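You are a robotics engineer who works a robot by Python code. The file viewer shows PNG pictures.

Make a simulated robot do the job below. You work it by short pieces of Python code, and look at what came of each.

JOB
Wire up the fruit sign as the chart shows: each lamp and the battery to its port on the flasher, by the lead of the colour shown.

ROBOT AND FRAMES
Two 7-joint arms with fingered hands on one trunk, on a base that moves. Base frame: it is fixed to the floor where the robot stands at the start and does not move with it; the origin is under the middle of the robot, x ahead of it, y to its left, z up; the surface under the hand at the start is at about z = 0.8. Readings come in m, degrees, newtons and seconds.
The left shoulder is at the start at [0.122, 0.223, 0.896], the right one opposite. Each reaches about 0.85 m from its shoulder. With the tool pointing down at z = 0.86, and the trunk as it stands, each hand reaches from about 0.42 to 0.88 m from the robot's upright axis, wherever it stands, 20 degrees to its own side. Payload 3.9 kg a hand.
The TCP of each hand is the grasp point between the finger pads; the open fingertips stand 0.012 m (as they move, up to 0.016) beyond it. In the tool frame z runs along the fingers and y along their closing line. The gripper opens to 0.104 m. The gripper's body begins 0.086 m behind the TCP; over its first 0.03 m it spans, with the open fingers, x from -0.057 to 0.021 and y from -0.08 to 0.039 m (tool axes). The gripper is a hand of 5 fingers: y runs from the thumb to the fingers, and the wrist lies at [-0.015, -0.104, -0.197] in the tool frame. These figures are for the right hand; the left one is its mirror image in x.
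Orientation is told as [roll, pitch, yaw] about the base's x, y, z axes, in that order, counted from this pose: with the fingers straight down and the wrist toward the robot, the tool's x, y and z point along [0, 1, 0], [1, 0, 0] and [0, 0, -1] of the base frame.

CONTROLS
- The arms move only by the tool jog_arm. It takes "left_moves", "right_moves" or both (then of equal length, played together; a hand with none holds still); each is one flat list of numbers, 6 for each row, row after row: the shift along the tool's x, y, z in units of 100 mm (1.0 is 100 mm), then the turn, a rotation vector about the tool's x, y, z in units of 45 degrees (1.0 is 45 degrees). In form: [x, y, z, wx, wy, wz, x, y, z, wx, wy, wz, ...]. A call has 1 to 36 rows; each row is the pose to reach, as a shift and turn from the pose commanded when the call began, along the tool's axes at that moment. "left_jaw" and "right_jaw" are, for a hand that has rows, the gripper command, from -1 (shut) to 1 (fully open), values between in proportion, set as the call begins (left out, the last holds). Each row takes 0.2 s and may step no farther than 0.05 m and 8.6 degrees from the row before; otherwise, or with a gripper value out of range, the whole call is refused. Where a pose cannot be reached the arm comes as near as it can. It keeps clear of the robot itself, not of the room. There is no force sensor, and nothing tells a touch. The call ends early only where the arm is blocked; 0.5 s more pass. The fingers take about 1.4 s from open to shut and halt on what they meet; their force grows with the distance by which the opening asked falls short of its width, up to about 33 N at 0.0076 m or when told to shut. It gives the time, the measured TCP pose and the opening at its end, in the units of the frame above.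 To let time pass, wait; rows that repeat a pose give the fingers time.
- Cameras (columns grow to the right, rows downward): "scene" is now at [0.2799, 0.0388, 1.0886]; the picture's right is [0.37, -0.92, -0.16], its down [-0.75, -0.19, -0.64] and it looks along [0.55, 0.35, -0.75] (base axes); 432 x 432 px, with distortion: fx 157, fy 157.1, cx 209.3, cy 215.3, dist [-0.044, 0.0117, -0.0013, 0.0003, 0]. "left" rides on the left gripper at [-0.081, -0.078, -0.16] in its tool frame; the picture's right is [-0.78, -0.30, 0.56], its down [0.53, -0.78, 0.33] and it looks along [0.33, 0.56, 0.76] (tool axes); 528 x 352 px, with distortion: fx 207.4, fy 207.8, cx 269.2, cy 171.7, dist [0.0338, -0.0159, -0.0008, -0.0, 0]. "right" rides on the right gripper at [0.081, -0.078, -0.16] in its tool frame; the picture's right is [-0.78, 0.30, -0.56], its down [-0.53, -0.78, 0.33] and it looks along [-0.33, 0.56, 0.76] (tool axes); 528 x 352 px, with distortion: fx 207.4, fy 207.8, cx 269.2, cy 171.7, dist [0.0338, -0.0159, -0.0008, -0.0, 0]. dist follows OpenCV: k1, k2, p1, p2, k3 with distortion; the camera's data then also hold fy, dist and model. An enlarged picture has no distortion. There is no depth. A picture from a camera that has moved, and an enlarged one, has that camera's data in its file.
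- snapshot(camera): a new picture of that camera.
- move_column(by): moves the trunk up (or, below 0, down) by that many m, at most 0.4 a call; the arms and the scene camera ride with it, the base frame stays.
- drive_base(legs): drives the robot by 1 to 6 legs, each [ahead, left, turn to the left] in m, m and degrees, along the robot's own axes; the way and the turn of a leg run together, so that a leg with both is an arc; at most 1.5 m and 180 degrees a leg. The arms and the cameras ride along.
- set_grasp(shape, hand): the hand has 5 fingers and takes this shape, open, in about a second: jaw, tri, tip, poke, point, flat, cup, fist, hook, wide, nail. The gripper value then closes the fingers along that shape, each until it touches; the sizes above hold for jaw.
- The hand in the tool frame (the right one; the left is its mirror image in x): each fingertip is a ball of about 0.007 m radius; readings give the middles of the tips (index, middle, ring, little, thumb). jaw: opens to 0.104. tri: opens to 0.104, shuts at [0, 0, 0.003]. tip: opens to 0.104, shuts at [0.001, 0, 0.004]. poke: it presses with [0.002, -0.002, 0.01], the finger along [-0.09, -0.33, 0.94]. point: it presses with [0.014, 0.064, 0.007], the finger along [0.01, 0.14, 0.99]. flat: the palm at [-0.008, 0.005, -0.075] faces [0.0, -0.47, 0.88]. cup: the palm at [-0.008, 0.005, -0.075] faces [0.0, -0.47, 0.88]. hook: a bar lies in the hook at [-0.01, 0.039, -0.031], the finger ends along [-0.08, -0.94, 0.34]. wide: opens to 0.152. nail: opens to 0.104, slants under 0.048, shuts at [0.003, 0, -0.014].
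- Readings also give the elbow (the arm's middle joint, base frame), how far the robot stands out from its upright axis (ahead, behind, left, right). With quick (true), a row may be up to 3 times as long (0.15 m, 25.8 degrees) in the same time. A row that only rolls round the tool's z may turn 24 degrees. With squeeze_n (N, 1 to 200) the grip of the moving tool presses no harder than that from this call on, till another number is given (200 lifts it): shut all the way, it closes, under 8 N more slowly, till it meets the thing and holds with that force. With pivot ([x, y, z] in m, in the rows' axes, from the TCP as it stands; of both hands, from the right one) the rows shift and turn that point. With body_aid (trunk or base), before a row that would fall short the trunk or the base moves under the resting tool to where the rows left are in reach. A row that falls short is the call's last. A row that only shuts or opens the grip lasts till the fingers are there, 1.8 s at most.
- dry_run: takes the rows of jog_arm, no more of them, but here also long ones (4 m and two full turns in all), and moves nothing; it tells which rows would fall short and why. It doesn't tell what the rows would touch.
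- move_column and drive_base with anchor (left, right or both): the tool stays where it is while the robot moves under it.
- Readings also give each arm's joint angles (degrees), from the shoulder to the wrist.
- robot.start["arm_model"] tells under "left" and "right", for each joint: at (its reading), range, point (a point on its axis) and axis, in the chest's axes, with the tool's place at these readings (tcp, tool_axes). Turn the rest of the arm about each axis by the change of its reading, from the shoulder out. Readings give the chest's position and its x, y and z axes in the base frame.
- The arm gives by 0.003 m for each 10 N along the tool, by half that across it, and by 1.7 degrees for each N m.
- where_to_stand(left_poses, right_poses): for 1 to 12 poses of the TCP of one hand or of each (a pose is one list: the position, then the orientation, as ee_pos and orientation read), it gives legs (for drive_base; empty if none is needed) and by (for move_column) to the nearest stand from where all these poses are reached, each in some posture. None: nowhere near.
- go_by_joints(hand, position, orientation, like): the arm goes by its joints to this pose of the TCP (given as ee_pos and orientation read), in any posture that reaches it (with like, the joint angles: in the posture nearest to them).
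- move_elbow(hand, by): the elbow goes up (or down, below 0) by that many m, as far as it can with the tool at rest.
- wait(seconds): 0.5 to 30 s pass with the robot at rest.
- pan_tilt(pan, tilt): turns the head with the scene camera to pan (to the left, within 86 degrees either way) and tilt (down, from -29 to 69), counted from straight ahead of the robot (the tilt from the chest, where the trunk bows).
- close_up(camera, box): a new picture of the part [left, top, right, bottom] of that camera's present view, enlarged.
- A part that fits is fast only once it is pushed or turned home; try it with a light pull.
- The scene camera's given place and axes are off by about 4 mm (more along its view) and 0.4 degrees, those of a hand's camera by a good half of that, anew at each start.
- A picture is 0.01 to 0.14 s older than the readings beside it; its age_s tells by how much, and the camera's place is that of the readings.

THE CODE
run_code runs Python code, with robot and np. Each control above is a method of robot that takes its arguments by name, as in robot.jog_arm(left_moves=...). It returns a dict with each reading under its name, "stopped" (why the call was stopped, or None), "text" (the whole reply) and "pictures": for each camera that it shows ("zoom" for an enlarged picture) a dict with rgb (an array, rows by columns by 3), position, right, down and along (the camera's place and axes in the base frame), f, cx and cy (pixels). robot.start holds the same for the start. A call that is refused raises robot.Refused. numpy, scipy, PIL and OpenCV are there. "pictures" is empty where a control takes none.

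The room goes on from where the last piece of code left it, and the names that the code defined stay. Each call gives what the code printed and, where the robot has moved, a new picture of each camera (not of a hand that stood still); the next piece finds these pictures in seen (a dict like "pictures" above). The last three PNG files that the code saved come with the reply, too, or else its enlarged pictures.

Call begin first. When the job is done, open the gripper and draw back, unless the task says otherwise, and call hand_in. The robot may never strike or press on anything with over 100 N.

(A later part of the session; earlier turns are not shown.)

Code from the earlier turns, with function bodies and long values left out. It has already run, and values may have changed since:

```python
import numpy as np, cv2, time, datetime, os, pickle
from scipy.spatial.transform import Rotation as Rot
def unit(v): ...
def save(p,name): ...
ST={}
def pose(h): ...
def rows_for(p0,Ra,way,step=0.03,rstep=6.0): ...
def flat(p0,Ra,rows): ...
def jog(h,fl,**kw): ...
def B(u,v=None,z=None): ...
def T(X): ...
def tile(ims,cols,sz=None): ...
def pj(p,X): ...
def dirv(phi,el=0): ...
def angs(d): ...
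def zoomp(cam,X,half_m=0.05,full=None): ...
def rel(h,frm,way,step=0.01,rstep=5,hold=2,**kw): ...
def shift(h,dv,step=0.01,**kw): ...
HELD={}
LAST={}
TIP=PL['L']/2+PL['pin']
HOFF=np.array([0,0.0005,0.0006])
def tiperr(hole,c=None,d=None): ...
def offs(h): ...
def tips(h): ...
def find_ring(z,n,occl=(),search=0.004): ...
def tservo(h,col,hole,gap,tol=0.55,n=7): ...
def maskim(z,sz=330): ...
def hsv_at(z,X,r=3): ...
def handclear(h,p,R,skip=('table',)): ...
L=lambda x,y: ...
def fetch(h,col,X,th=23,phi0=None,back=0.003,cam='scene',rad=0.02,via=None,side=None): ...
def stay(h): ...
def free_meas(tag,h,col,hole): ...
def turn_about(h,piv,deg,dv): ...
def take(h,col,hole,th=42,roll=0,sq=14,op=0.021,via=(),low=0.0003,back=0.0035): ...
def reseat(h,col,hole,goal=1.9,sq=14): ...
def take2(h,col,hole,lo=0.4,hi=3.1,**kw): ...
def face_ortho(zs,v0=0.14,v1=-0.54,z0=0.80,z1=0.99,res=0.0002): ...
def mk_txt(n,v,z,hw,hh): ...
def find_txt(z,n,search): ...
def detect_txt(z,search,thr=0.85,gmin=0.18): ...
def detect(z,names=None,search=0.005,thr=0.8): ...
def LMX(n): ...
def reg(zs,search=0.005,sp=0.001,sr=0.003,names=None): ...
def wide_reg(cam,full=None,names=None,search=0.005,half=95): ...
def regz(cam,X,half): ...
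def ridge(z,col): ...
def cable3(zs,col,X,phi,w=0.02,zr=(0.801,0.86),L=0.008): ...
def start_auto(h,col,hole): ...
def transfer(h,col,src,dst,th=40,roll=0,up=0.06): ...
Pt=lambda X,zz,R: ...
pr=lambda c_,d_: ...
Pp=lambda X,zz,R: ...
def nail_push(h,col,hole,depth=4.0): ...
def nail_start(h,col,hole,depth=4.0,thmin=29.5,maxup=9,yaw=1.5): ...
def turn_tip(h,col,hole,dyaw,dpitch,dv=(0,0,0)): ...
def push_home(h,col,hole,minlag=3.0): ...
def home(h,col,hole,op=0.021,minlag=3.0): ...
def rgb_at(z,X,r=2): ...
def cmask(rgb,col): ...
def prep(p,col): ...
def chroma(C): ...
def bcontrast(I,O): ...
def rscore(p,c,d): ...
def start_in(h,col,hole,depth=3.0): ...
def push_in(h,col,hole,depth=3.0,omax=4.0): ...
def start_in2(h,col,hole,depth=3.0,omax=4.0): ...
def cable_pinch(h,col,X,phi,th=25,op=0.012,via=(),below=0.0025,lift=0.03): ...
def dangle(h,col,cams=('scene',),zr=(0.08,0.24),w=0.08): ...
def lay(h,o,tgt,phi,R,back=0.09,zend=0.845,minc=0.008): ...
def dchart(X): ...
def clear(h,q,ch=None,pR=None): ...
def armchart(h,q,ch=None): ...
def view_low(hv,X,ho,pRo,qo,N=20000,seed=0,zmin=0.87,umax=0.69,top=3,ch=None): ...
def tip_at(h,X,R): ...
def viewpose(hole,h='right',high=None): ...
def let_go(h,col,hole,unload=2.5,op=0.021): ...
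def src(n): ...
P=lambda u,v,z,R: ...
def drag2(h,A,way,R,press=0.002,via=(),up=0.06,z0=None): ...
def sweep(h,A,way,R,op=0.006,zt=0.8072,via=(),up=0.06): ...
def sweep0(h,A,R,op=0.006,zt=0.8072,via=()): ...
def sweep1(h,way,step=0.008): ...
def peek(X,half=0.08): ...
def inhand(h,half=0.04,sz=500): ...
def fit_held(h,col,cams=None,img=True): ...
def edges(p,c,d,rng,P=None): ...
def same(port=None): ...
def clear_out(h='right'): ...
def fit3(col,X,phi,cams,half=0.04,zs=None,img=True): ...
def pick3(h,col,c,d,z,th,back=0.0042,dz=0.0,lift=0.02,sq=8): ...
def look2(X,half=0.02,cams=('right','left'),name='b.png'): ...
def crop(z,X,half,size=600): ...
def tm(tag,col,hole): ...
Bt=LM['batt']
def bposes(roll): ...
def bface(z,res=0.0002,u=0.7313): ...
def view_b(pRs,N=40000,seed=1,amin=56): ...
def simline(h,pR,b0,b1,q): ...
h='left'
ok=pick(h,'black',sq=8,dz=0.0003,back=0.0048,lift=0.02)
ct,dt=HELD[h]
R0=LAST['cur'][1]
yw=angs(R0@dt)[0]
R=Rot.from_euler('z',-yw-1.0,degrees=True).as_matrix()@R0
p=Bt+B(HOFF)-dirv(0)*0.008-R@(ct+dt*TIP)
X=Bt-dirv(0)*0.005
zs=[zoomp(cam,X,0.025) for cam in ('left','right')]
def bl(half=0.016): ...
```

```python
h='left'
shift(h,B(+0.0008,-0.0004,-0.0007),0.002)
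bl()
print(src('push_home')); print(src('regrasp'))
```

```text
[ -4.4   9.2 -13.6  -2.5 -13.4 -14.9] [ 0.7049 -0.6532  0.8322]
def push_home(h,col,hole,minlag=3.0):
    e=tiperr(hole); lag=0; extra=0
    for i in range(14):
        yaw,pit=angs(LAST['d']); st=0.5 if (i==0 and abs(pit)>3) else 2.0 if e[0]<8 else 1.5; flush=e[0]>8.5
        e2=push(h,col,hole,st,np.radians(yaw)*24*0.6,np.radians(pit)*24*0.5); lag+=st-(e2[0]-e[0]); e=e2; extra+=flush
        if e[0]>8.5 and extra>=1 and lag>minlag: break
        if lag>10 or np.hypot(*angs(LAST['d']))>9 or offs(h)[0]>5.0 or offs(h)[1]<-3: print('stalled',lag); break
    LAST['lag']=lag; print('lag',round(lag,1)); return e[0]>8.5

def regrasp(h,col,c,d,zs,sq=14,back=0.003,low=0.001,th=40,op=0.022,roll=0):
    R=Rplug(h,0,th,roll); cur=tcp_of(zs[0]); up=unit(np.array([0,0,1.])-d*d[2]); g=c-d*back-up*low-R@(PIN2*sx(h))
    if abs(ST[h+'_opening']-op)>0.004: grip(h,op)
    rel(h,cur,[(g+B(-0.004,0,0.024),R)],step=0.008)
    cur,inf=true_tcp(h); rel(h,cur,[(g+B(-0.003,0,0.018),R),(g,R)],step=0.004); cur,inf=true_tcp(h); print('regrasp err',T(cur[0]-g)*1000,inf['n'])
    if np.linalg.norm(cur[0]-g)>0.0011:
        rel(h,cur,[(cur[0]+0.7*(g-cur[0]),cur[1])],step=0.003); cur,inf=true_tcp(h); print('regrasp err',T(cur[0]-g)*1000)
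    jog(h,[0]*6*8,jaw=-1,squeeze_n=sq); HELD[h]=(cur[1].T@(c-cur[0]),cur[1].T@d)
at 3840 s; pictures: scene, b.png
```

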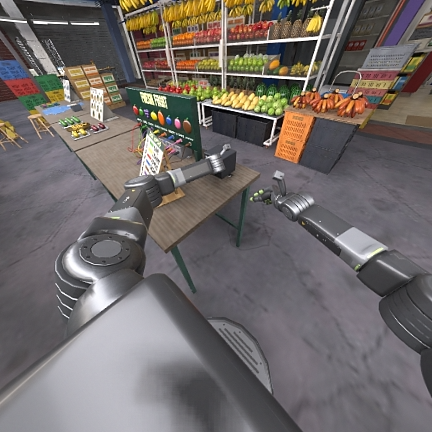

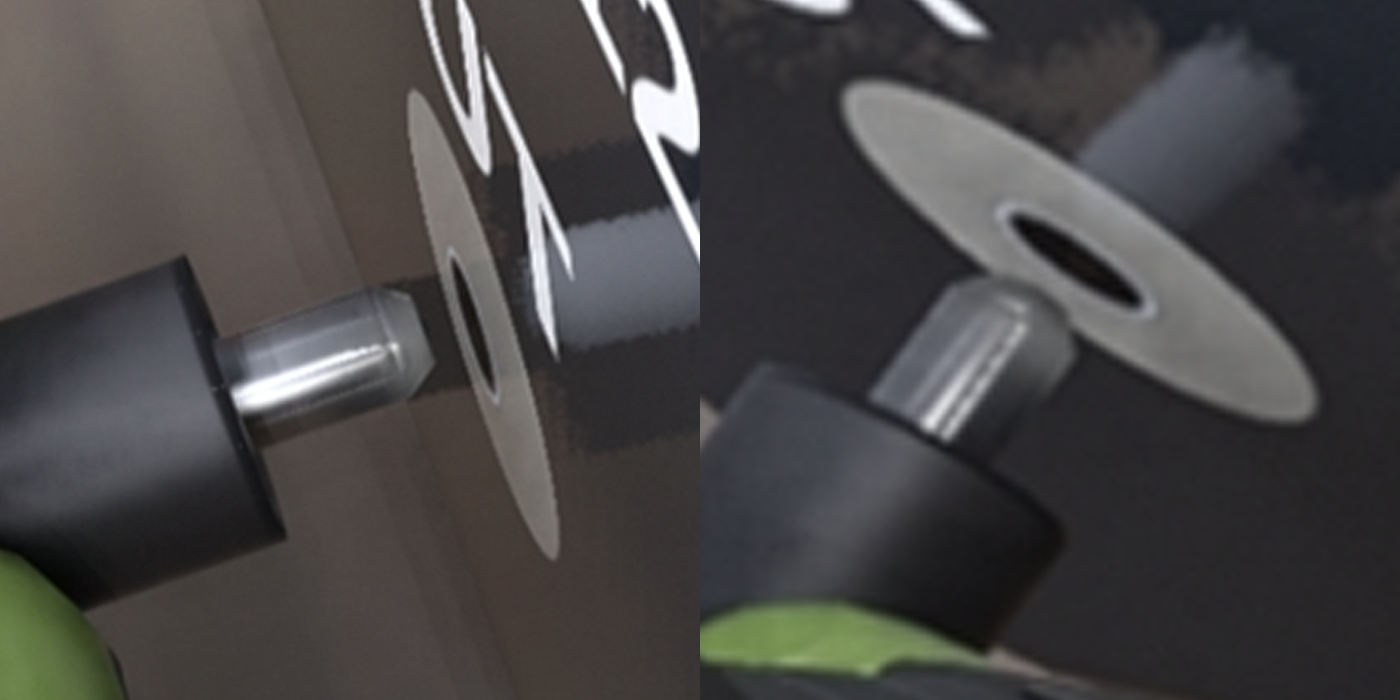

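```python
shift(h,B(+0.0026,-0.0001,0.0),0.002)
bl()
```

```text
[ -4.4   9.2 -13.6  -2.5 -13.4 -14.9] [ 0.7057 -0.6547  0.83  ]
at 3841 s; pictures: scene, b.png
```

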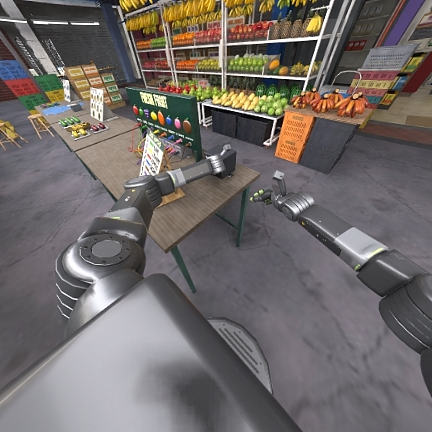

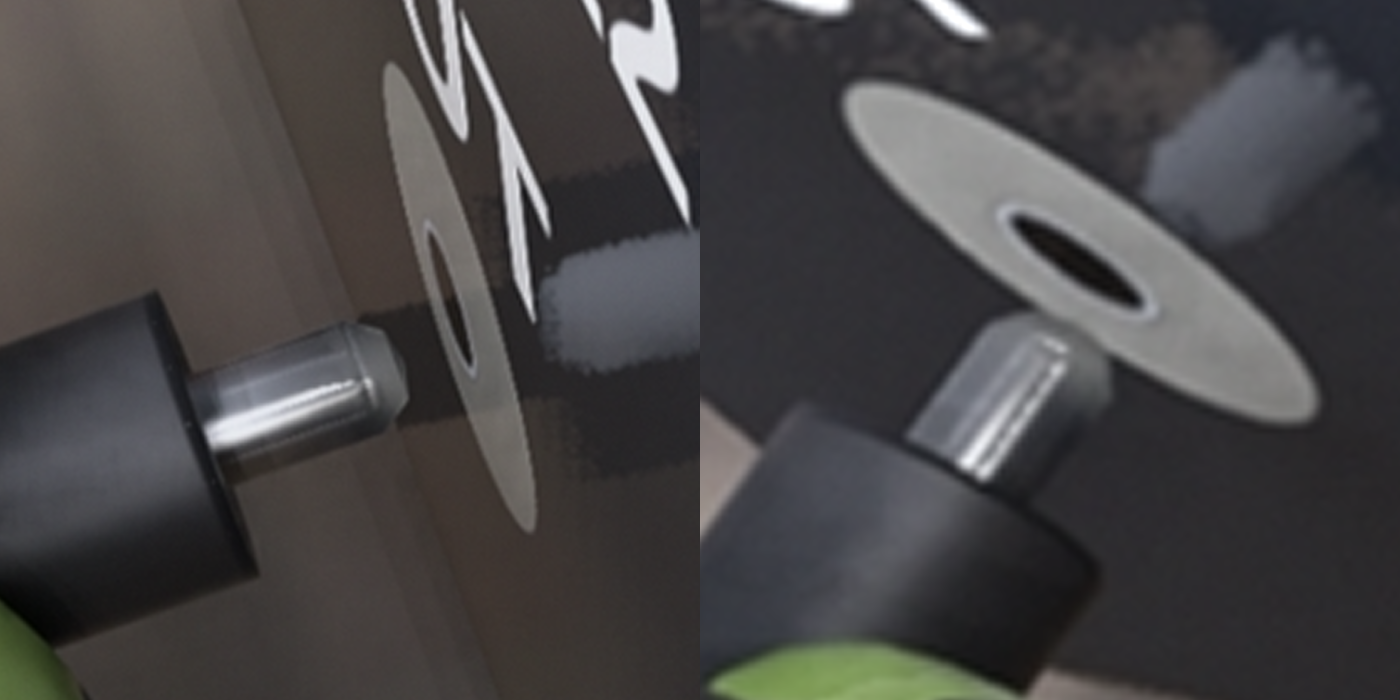

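```python
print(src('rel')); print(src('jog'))
print(ST.get('text'))
am=robot.start['arm_model']['left']
print([j['range'] for j in am['joints']] if 'joints' in am else am)
try: print(armchart('left',ST['left_joints']))
except Exception as e: print('e',e, list(ST.keys()))
```

```text
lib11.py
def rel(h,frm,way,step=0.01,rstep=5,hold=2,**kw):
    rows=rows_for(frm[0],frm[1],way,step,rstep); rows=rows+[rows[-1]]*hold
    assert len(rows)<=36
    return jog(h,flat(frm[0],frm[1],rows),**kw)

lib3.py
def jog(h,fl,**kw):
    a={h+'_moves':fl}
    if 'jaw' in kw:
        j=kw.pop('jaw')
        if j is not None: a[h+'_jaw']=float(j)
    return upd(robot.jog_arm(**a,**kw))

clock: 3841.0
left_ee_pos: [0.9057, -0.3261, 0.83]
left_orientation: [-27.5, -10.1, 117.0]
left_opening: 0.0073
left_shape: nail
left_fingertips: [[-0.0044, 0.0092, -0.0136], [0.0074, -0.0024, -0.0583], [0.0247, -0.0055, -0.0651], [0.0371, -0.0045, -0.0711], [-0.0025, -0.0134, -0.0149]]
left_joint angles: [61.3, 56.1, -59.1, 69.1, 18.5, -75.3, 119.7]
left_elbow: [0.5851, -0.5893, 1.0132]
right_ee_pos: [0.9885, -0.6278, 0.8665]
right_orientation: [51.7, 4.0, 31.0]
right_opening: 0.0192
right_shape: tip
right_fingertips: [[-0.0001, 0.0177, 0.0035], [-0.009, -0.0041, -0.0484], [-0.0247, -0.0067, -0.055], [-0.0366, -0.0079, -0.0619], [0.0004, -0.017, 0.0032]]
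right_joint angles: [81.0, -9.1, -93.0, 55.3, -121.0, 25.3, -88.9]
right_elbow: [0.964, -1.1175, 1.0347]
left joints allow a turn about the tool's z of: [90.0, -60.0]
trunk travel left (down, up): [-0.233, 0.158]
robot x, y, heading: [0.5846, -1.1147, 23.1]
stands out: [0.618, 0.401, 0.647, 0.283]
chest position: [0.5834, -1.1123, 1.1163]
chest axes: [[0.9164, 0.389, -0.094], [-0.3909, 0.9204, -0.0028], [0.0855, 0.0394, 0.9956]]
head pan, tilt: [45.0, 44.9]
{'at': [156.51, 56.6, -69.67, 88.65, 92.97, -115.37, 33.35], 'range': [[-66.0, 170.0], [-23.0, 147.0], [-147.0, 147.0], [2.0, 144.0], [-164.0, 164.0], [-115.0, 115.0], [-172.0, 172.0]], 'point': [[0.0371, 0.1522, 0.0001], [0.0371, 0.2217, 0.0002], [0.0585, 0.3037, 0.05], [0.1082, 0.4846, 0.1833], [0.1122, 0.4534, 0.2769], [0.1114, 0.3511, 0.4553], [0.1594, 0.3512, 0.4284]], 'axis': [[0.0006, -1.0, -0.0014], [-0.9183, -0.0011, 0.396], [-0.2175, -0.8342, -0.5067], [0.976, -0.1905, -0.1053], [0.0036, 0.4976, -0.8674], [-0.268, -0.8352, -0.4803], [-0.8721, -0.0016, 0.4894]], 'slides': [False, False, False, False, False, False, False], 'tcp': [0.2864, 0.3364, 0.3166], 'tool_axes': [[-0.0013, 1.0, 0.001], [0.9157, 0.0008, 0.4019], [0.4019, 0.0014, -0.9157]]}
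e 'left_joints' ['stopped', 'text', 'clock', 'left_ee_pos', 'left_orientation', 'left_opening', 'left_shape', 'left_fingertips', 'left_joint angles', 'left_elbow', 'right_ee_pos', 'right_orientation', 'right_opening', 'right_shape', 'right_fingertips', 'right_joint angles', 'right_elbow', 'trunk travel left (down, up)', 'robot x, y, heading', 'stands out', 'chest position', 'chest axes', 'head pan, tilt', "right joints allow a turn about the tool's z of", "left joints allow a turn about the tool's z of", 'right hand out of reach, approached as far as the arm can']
at 3841 s; pictures: none, as the robot has not moved
```

```python
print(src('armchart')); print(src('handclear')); 
q=ST['left_joint angles']
print(armchart('left',q))
z=zoomp('scene',B(0.6,-0.6,0.9),0.28); save(z['rgb'],'s.png')
p=robot.snapshot(camera='right')['pictures']['right']; save(p['rgb'],'r.png')
p=robot.snapshot(camera='left')['pictures']['left']; save(p['rgb'],'l.png')
```

```text
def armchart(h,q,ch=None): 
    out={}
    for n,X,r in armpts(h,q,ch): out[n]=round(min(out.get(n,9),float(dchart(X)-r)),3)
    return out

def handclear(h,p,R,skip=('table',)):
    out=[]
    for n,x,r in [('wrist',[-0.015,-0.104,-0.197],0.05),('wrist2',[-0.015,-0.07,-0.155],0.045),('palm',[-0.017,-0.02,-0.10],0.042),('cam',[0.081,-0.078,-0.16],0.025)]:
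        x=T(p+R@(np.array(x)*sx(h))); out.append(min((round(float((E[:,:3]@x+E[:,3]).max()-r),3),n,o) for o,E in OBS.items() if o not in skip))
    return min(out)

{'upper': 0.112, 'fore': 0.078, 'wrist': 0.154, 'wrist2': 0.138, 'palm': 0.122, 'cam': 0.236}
at 3841 s; pictures: s.png, r.png, l.png
```

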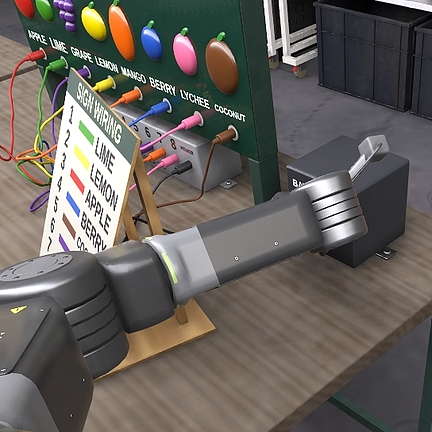

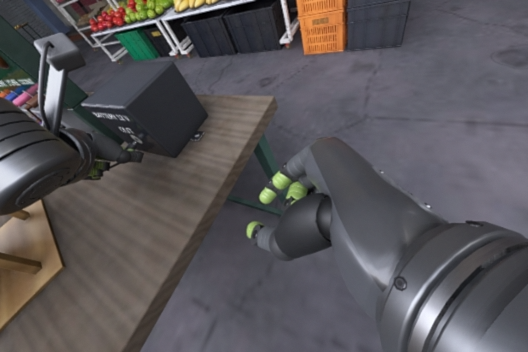

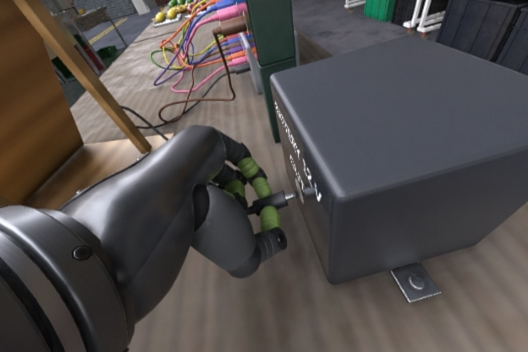

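```python
for k in range(2):
    r=jog(h,[0]*6*3); print(T(pose(h)[0]).round(4),ST['left_orientation'],ST['left_joint angles'],ST['chest position'],ST['stopped'])
bl()
```

```text
[ 0.7056 -0.6545  0.83  ] [-27.5, -10.1, 117.0] [61.3, 56.1, -59.1, 69.0, 18.5, -75.3, 119.7] [0.5834, -1.1123, 1.1163] None
[ 0.7057 -0.6545  0.8301] [-27.5, -10.1, 117.0] [61.3, 56.1, -59.1, 69.0, 18.5, -75.3, 119.7] [0.5834, -1.1123, 1.1163] None
[ -3.8  10.  -13.9  -2.5 -13.4 -14.9] [ 0.7057 -0.6545  0.8301]
at 3842 s; pictures: scene, b.png
```

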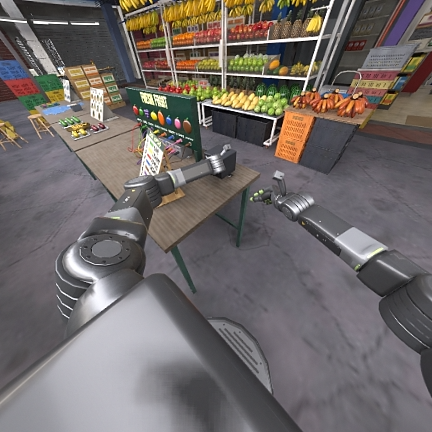

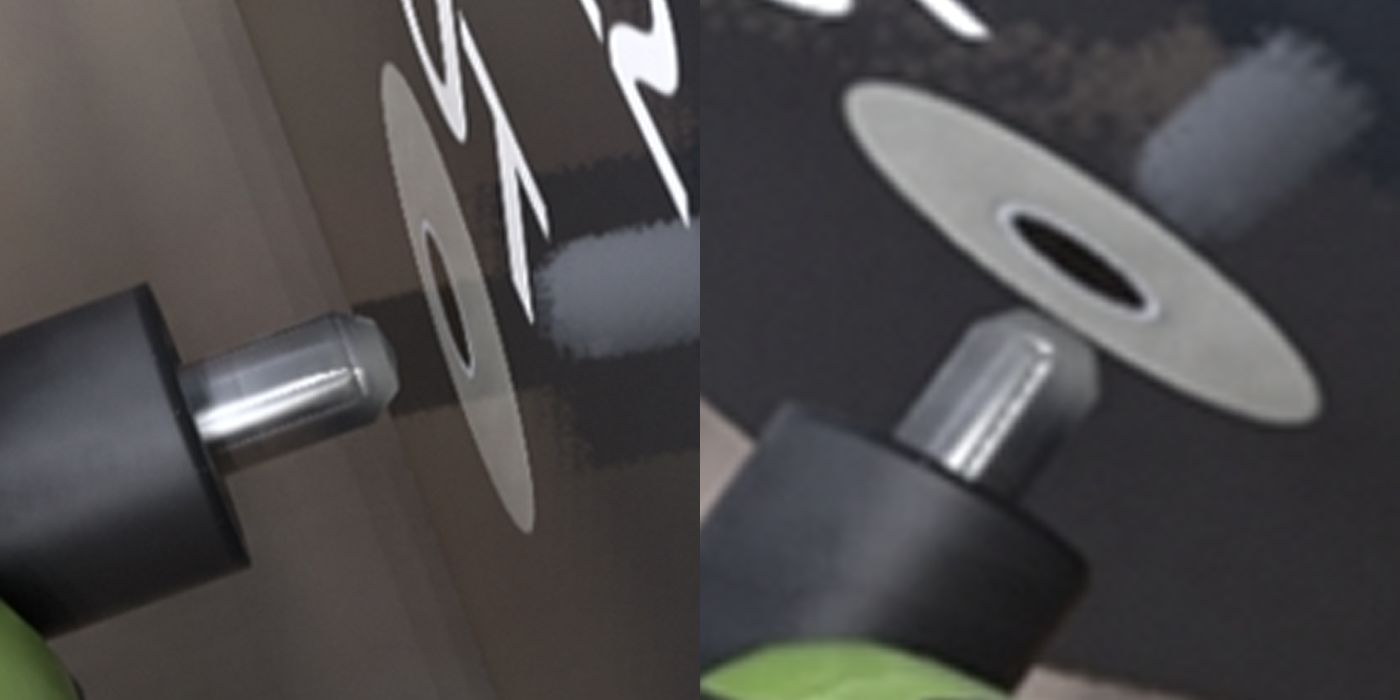

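```python
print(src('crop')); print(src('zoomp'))
def bl(half=0.016):
    X=Bt-dirv(0)*0.005; zs=[zoomp(cam,X,0.025) for cam in ('left','right')]; save(tile([crop(z,X,half,700) for z in zs],2),'b.png'); print(tips(h),T(pose(h)[0]).round(4)); LAST['bz']=zs
def tri2(dl,dr,half=0.016):
    X=Bt-dirv(0)*0.005; A=[];b=[]
    for z,dp in zip(LAST['bz'],(dl,dr)):
        P=np.array(z['position']);r=np.array(z['right']);dn=np.array(z['down']);a=np.array(z['along'])
        f=lambda Y:np.array([(Y-P)@r,(Y-P)@dn])/((Y-P)@a)
        dist=np.linalg.norm(X-P)
        J=np.stack([(f(X+e*1e-3)-f(X)) for e in (B(1,0,0)-B(0,0,0),B(0,1,0)-B(0,0,0),B(0,0,1)-B(0,0,0))],1)*((X-P)@a)*350/half
        A.append(J); b.append(dp); print(J.round(1))
    A=np.vstack(A); b=np.concatenate(b); x=np.linalg.lstsq(A,b,rcond=None)[0]; print('res',(A@x-b).round(1)); return x.round(2)
bl()
print(tri2((449-398,300-362),(1078-1055,260-335)))
print('axis',tri2((398-195,362-420),(1055-955,335-470)))
```

```text
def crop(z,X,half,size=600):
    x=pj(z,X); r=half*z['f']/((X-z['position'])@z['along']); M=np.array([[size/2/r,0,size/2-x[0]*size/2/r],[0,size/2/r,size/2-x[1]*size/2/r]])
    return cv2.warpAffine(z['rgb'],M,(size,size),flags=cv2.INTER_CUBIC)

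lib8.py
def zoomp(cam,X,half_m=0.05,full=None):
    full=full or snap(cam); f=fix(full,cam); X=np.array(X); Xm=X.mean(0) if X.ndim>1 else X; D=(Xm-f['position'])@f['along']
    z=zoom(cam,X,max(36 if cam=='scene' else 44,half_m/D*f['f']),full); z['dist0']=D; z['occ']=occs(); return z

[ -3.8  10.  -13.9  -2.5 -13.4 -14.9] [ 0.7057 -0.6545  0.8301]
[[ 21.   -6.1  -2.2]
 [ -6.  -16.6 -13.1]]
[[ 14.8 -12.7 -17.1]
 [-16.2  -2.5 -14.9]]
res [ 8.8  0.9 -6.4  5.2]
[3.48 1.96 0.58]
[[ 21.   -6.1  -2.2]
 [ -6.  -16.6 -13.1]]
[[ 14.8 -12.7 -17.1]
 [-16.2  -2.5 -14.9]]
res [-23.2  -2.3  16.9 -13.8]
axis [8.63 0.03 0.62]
at 3842 s; pictures: b.png
```

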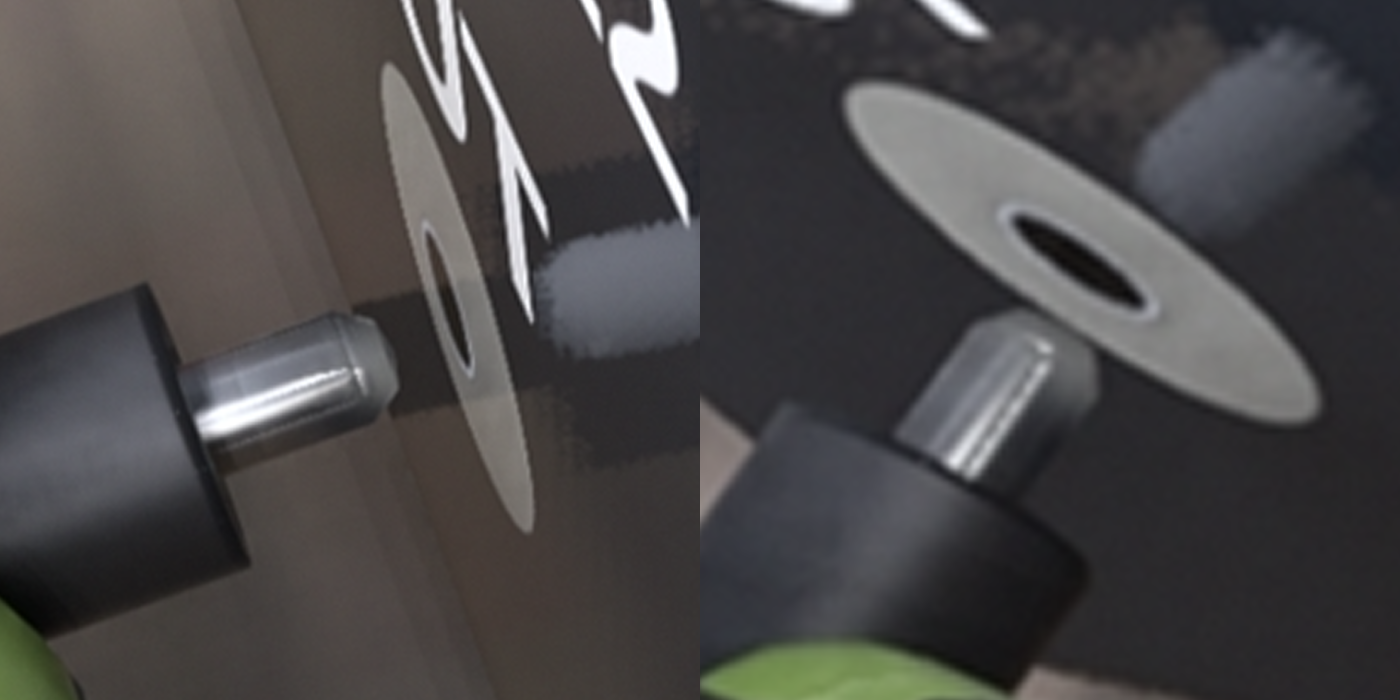

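```python
X=Bt-dirv(0)*0.04
a=zoomp('right',X,0.09); b=zoomp('left',X,0.07); c=zoomp('left',B(0.60,-0.45,0.81),0.15)
save(a['rgb'],'a.png'); save(b['rgb'],'b.png'); save(c['rgb'],'c.png'); print(a['rgb'].shape)
```

```text
(354, 528, 3)
at 3842 s; pictures: a.png, b.png, c.png
```

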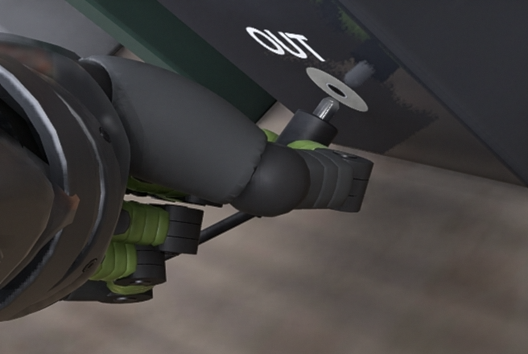

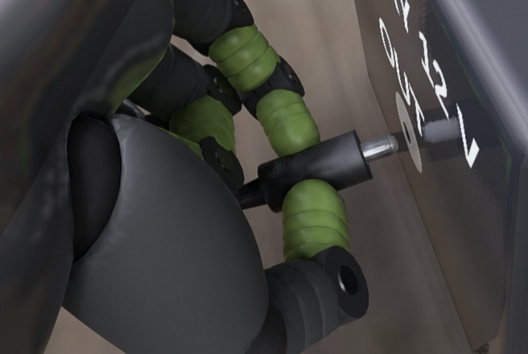

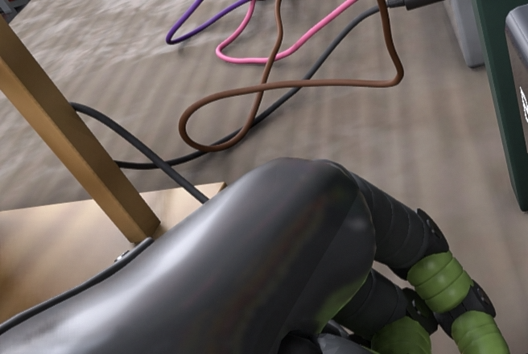

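```python
shift(h,B(+0.001,0.0017,0.0004),0.002)
bl(); print(ST['left_orientation'],ST['left_joint angles'],ST['chest position'])
```

```text
[ -3.8  10.  -13.9  -2.5 -13.4 -14.9] [ 0.7056 -0.6556  0.8308]
[-27.5, -10.1, 117.0] [61.4, 55.8, -59.1, 68.9, 18.4, -75.4, 119.7] [0.5834, -1.1123, 1.1163]
at 3843 s; pictures: scene, b.png
```

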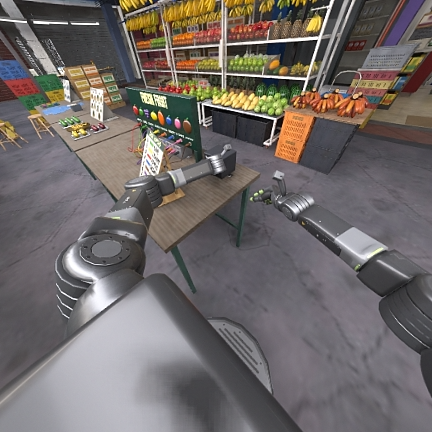

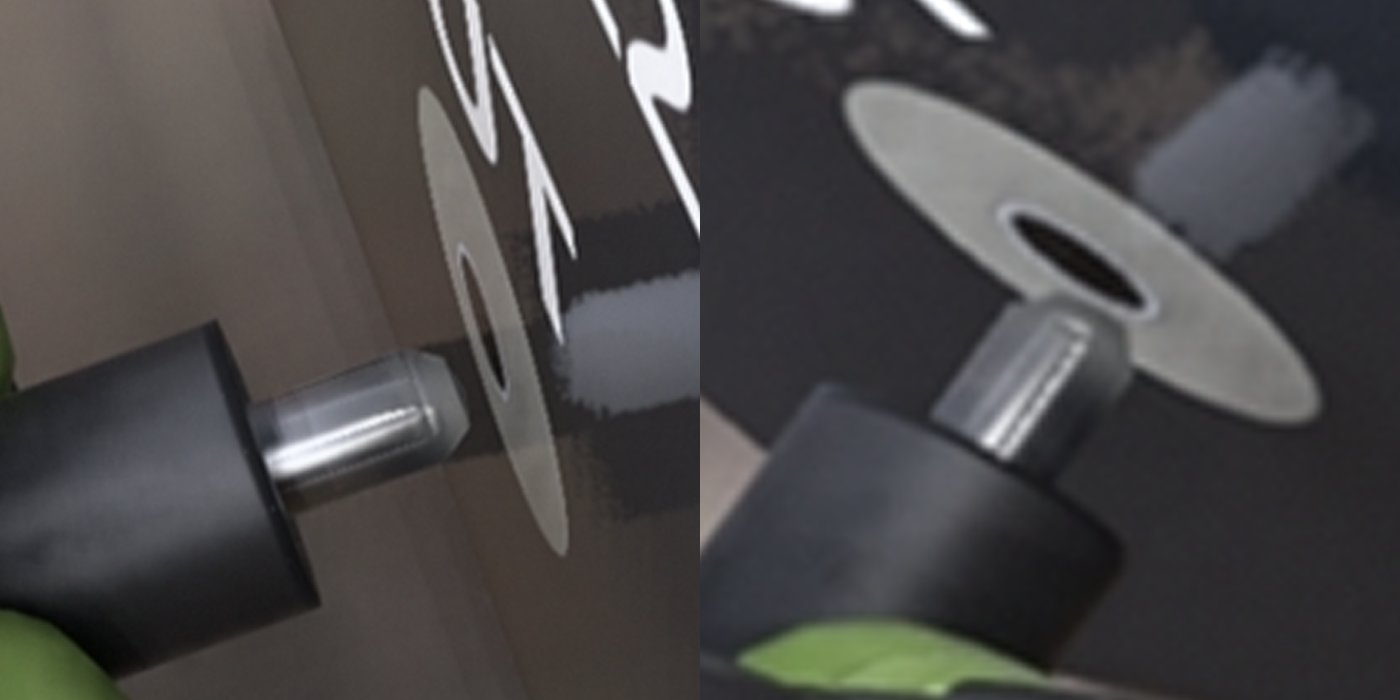

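```python
def rep(tag): print(tag,(T(pose(h)[0])*1000).round(1),ST['left_orientation'],ST['left_joint angles'],ST['left_elbow'],ST['stopped'],[k for k in ST if 'reach' in k])
rep('0')
p,R=pose(h); rows=flat(p,R,rows_for(p,R,[(p+B(-0.004,0.004,0.0),R)],0.002,5)); print(np.round(rows,4)); print(robot.dry_run(left_moves=rows)['text'])
shift(h,B(-0.004,0,0),0.002); rep('back')
shift(h,B(0,0.004,0),0.002); rep('left')
bl()
```

```text
0 [ 705.6 -655.6  830.8] [-27.5, -10.1, 117.0] [61.4, 55.8, -59.1, 68.9, 18.4, -75.4, 119.7] [0.586, -0.59, 1.0114] None ['right hand out of reach, approached as far as the arm can']
[-0.0168  0.0062  0.006   0.      0.      0.     -0.0335  0.0124  0.012   0.      0.      0.     -0.0503  0.0186  0.018   0.      0.      0.    ]
every row is in reach
left fingertips at the last pose, as now bent (base frame): [[0.905, -0.318, 0.847], [0.885, -0.349, 0.877], [0.87, -0.359, 0.875], [0.858, -0.365, 0.875], [0.914, -0.339, 0.843]]
back [ 706.6 -653.9  831.8] [-27.6, -10.1, 117.1] [61.7, 55.7, -58.9, 68.2, 18.5, -75.0, 119.1] [0.5868, -0.5889, 1.011] None ['right hand out of reach, approached as far as the arm can']
left [ 710.8 -654.5  831.1] [-27.5, -10.0, 117.2] [62.7, 55.0, -60.6, 66.8, 18.8, -74.4, 119.6] [0.591, -0.5895, 1.0144] None ['right hand out of reach, approached as far as the arm can']
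[ -4.   11.2 -13.2  -2.3 -13.2 -15.5] [ 0.7108 -0.6545  0.8311]
at 3845 s; pictures: scene, left, b.png
```

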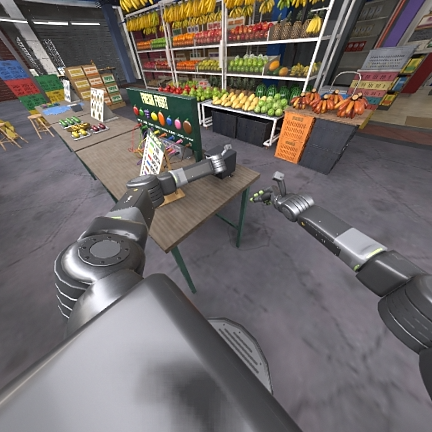

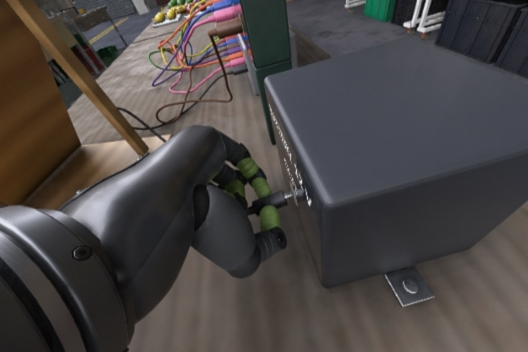

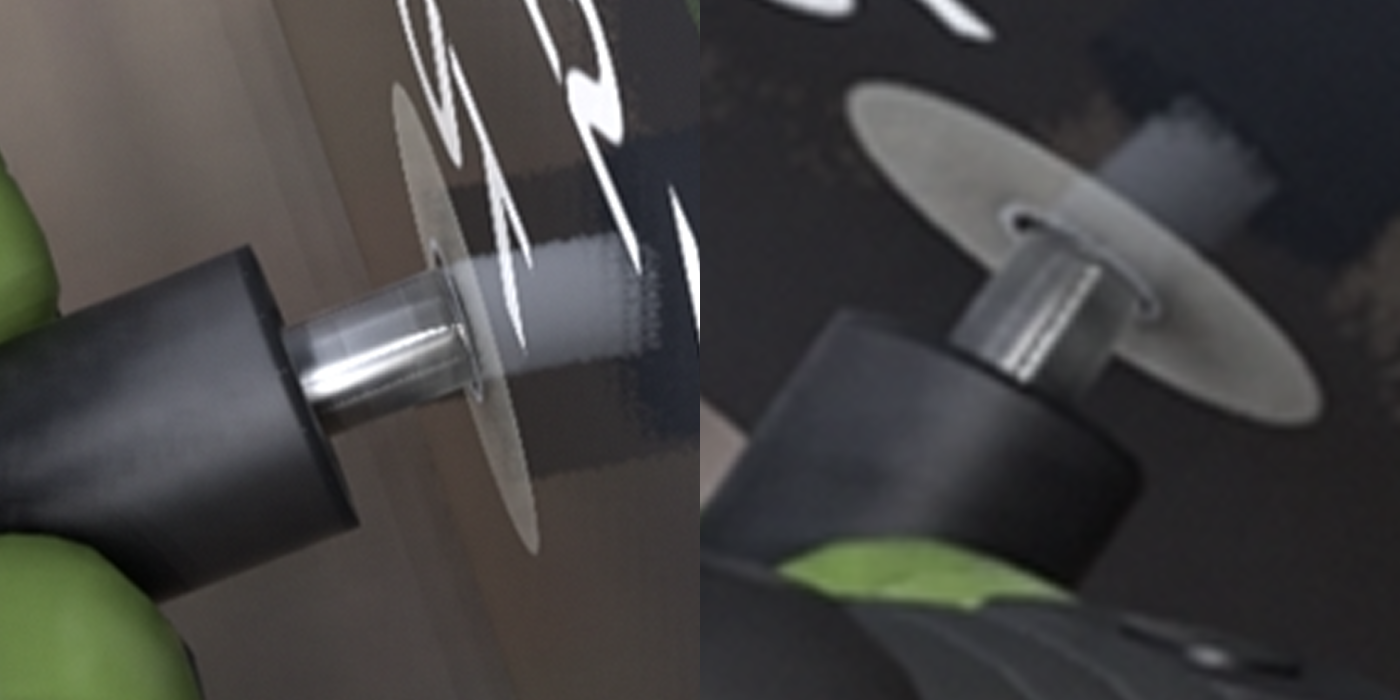

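```python
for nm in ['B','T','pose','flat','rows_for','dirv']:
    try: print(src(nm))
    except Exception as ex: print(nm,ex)
print(B(1,0,0),B(0,1,0),B(0,0,1),B(0,0,0)); p,R=pose(h); print(p); print(R.round(3)); print(np.array([T(R[:,i]) for i in range(3)]).round(3))
print(flat(p,R,[(p+B(0.1,0,0),R)]),flat(p,R,[(p+B(0,0.1,0),R)]),flat(p,R,[(p+B(0,0,0.1),R)]))
```

```text
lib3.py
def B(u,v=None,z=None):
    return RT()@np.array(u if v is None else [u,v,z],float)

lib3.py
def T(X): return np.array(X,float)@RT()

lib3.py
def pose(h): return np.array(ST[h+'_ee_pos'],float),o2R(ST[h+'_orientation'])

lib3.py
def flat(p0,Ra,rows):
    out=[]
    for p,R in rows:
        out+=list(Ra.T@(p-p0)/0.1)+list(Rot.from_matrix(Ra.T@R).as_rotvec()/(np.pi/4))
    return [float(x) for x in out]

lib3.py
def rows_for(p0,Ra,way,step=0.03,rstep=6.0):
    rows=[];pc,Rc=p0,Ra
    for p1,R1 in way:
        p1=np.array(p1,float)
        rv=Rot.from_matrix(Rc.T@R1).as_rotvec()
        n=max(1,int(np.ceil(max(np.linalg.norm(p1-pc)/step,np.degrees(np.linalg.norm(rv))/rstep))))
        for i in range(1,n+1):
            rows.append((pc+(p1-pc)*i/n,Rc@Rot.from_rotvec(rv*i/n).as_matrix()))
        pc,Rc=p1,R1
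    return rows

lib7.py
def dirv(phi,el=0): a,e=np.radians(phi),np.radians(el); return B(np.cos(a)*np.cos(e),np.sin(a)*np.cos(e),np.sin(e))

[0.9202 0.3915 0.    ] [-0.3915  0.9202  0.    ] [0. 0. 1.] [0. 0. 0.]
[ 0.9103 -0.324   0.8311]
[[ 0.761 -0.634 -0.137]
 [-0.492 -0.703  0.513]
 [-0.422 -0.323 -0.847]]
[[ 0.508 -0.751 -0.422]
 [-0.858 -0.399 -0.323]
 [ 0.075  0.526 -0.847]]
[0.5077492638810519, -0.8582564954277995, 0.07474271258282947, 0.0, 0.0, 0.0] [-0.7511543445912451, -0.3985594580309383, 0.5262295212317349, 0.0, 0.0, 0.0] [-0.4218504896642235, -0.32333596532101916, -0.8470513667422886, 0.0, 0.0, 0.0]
at 3845 s; pictures: none, as the robot has not moved
```

```python
R0_old=R0.copy()
R0=np.array([[0,1,0],[1,0,0],[0,0,-1.]])
p,R=pose(h); print(np.array([T(R[:,i]) for i in range(3)]).round(3)); print(np.degrees(np.linalg.norm(Rot.from_matrix(R0_old.T@R).as_rotvec())))
print(offs(h)); c_,d_=p+R@HELD[h][0],R@HELD[h][1]; print(T(c_),angs(d_),tiperr('batt'))
bl()
```

```text
[[-0.89   0.016 -0.455]
 [-0.071  0.982  0.174]
 [ 0.449  0.187 -0.874]]
4.106039627103845
(-2.3, 4.4, 21.4)
[ 0.7116 -0.6589  0.843 ] (np.float64(-0.4576762669712795), np.float64(5.322591064935882)) [-0.2175  3.0103 -0.5115]
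[ -4.   11.2 -13.2  -2.3 -13.2 -15.5] [ 0.7108 -0.6545  0.8311]
at 3845 s; pictures: b.png
```

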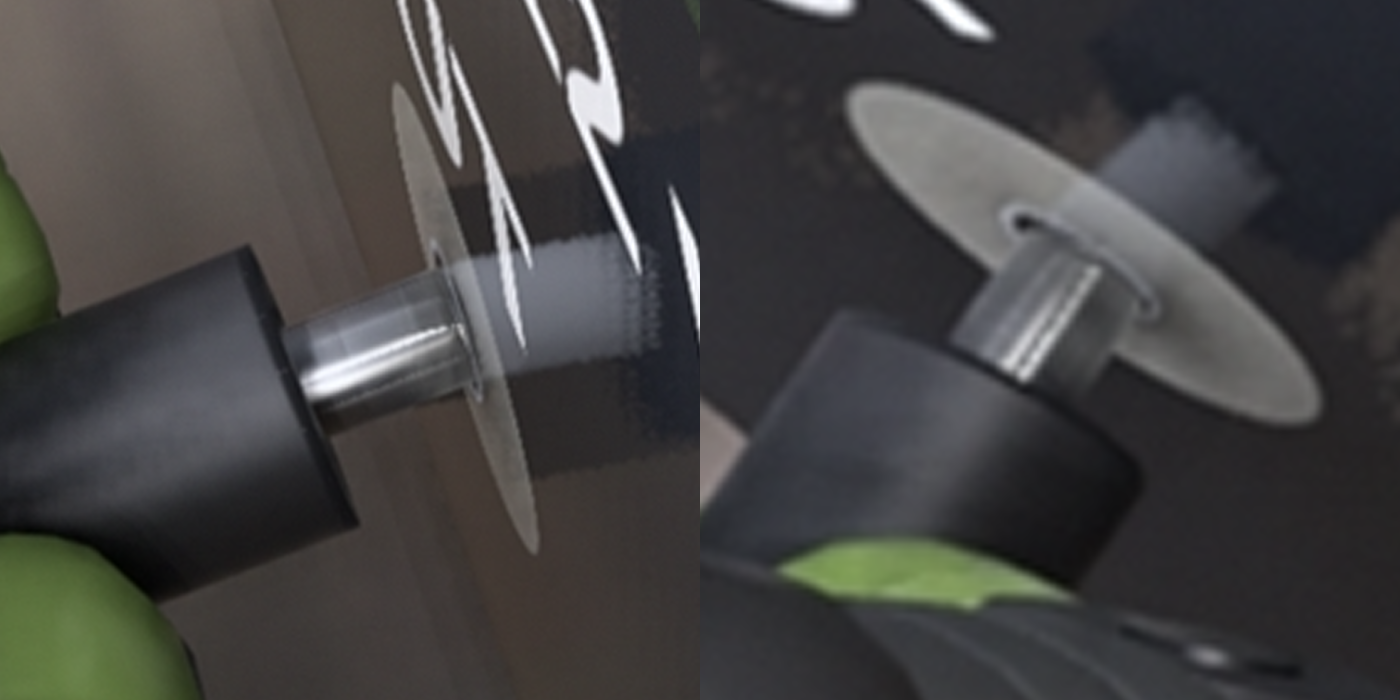

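```python
shift(h,B(0.0017,0.0006,0.0006),0.002); bl()
```

```text
[ -4.   11.2 -13.2  -2.3 -13.2 -15.5] [ 0.7118 -0.653   0.8299]
at 3846 s; pictures: scene, b.png
```

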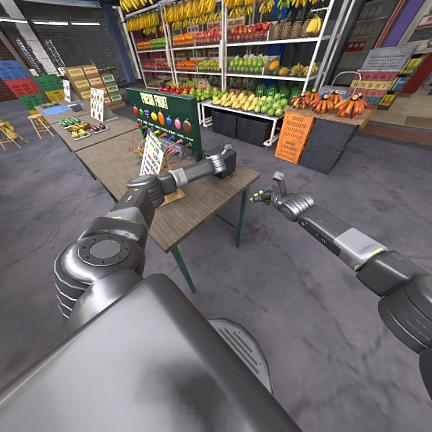

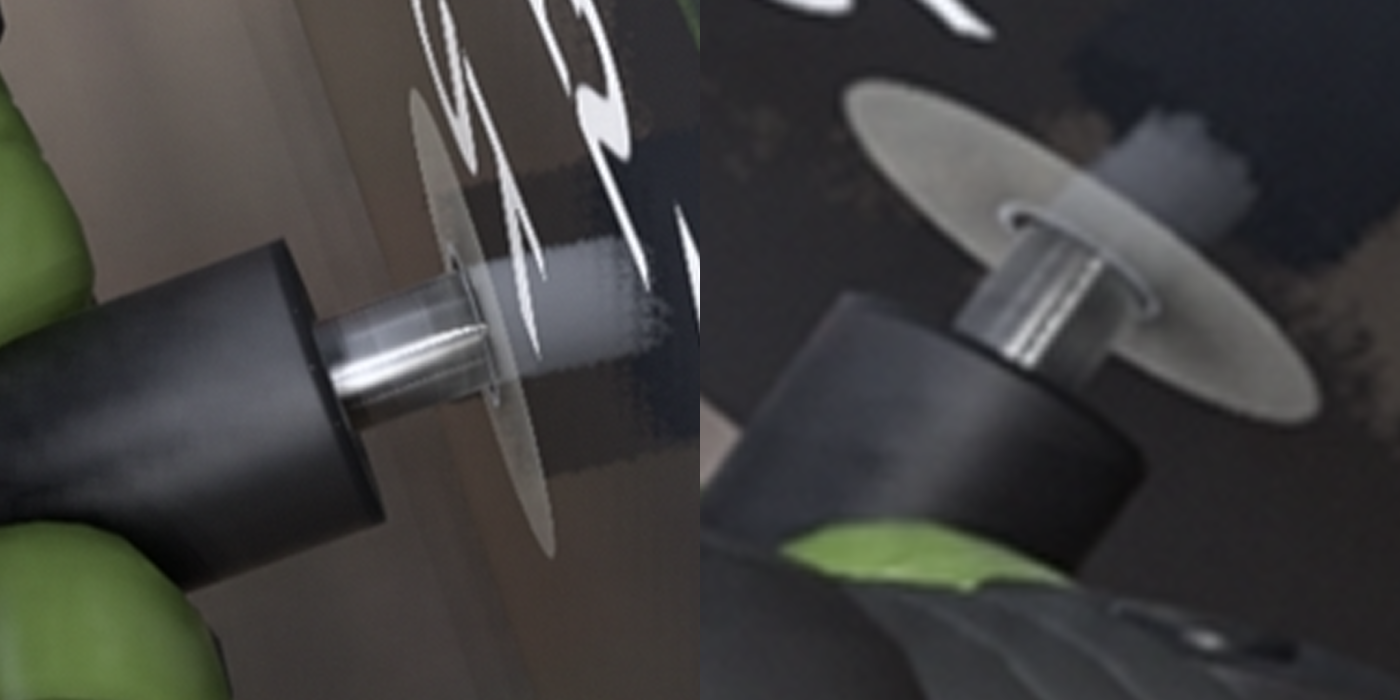

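```python
shift(h,B(0.0018,0.0002,0.0006),0.002); bl()
```

```text
[ -4.   11.2 -13.2  -2.8 -12.7 -16.4] [ 0.7125 -0.6527  0.8315]
at 3847 s; pictures: scene, b.png
```

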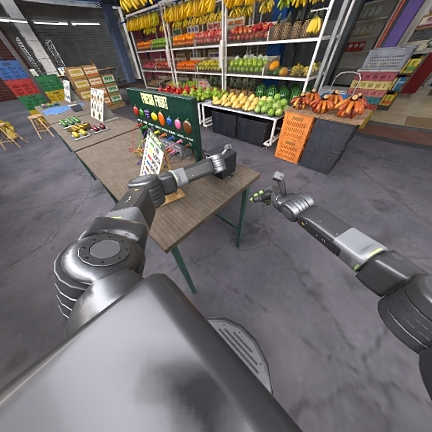

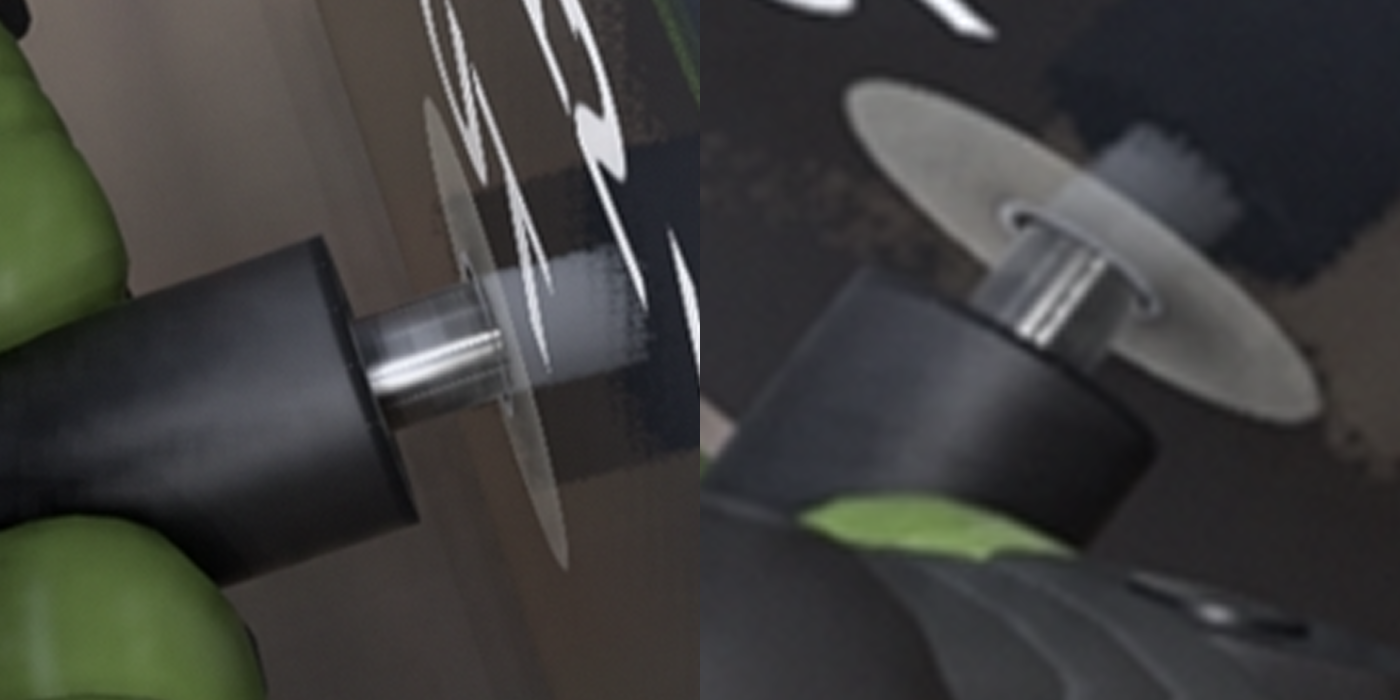

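```python
shift(h,B(0.0018,0.0,0.0003),0.002); bl()
```

```text
[ -2.4  10.1 -13.5  -2.8 -12.7 -16.4] [ 0.7141 -0.6517  0.8332]
at 3848 s; pictures: scene, b.png
```

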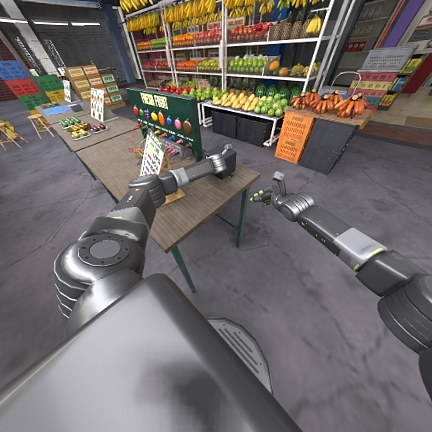

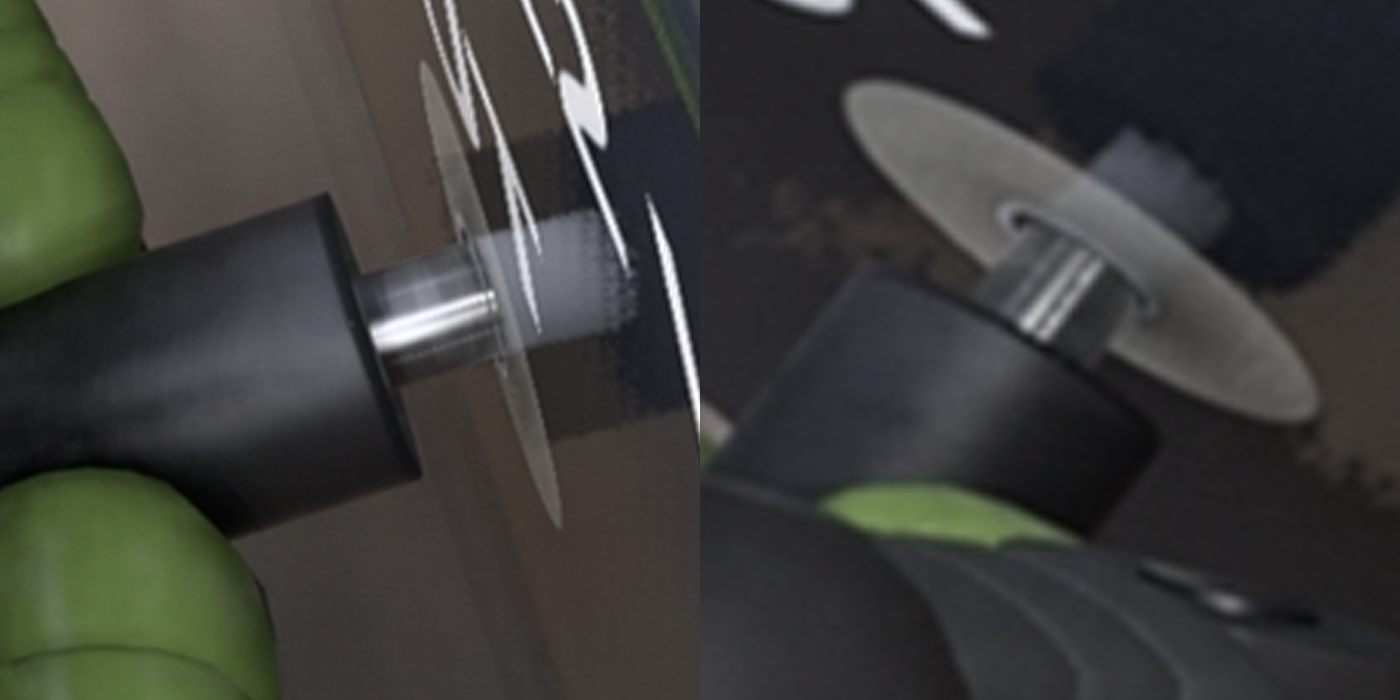

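```python
shift(h,B(0.0015,0.0,0.0003),0.002); bl(); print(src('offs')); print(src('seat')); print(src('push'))
```

```text
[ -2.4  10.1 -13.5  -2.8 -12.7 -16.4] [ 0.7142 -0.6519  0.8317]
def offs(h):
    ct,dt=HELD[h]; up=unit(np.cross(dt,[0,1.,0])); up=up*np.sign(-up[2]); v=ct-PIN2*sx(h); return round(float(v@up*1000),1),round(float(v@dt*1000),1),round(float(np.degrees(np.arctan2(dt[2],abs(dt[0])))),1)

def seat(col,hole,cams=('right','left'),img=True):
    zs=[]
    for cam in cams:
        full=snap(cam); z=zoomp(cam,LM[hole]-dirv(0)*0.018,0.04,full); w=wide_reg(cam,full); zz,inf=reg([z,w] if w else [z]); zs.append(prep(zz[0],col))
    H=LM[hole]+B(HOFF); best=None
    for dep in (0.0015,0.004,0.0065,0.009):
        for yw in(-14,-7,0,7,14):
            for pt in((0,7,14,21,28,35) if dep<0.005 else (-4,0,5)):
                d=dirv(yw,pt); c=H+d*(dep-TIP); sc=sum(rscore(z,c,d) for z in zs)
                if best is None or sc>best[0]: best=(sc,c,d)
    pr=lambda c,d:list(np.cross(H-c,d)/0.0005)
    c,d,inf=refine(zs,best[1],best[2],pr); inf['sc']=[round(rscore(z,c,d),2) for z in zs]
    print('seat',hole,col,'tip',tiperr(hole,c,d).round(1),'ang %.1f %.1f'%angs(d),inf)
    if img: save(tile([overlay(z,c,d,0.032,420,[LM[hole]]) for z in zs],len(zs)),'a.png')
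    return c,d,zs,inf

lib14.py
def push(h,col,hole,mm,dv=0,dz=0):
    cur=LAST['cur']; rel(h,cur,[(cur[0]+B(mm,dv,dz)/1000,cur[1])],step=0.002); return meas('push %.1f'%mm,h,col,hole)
at 3848 s; pictures: scene, b.png
```

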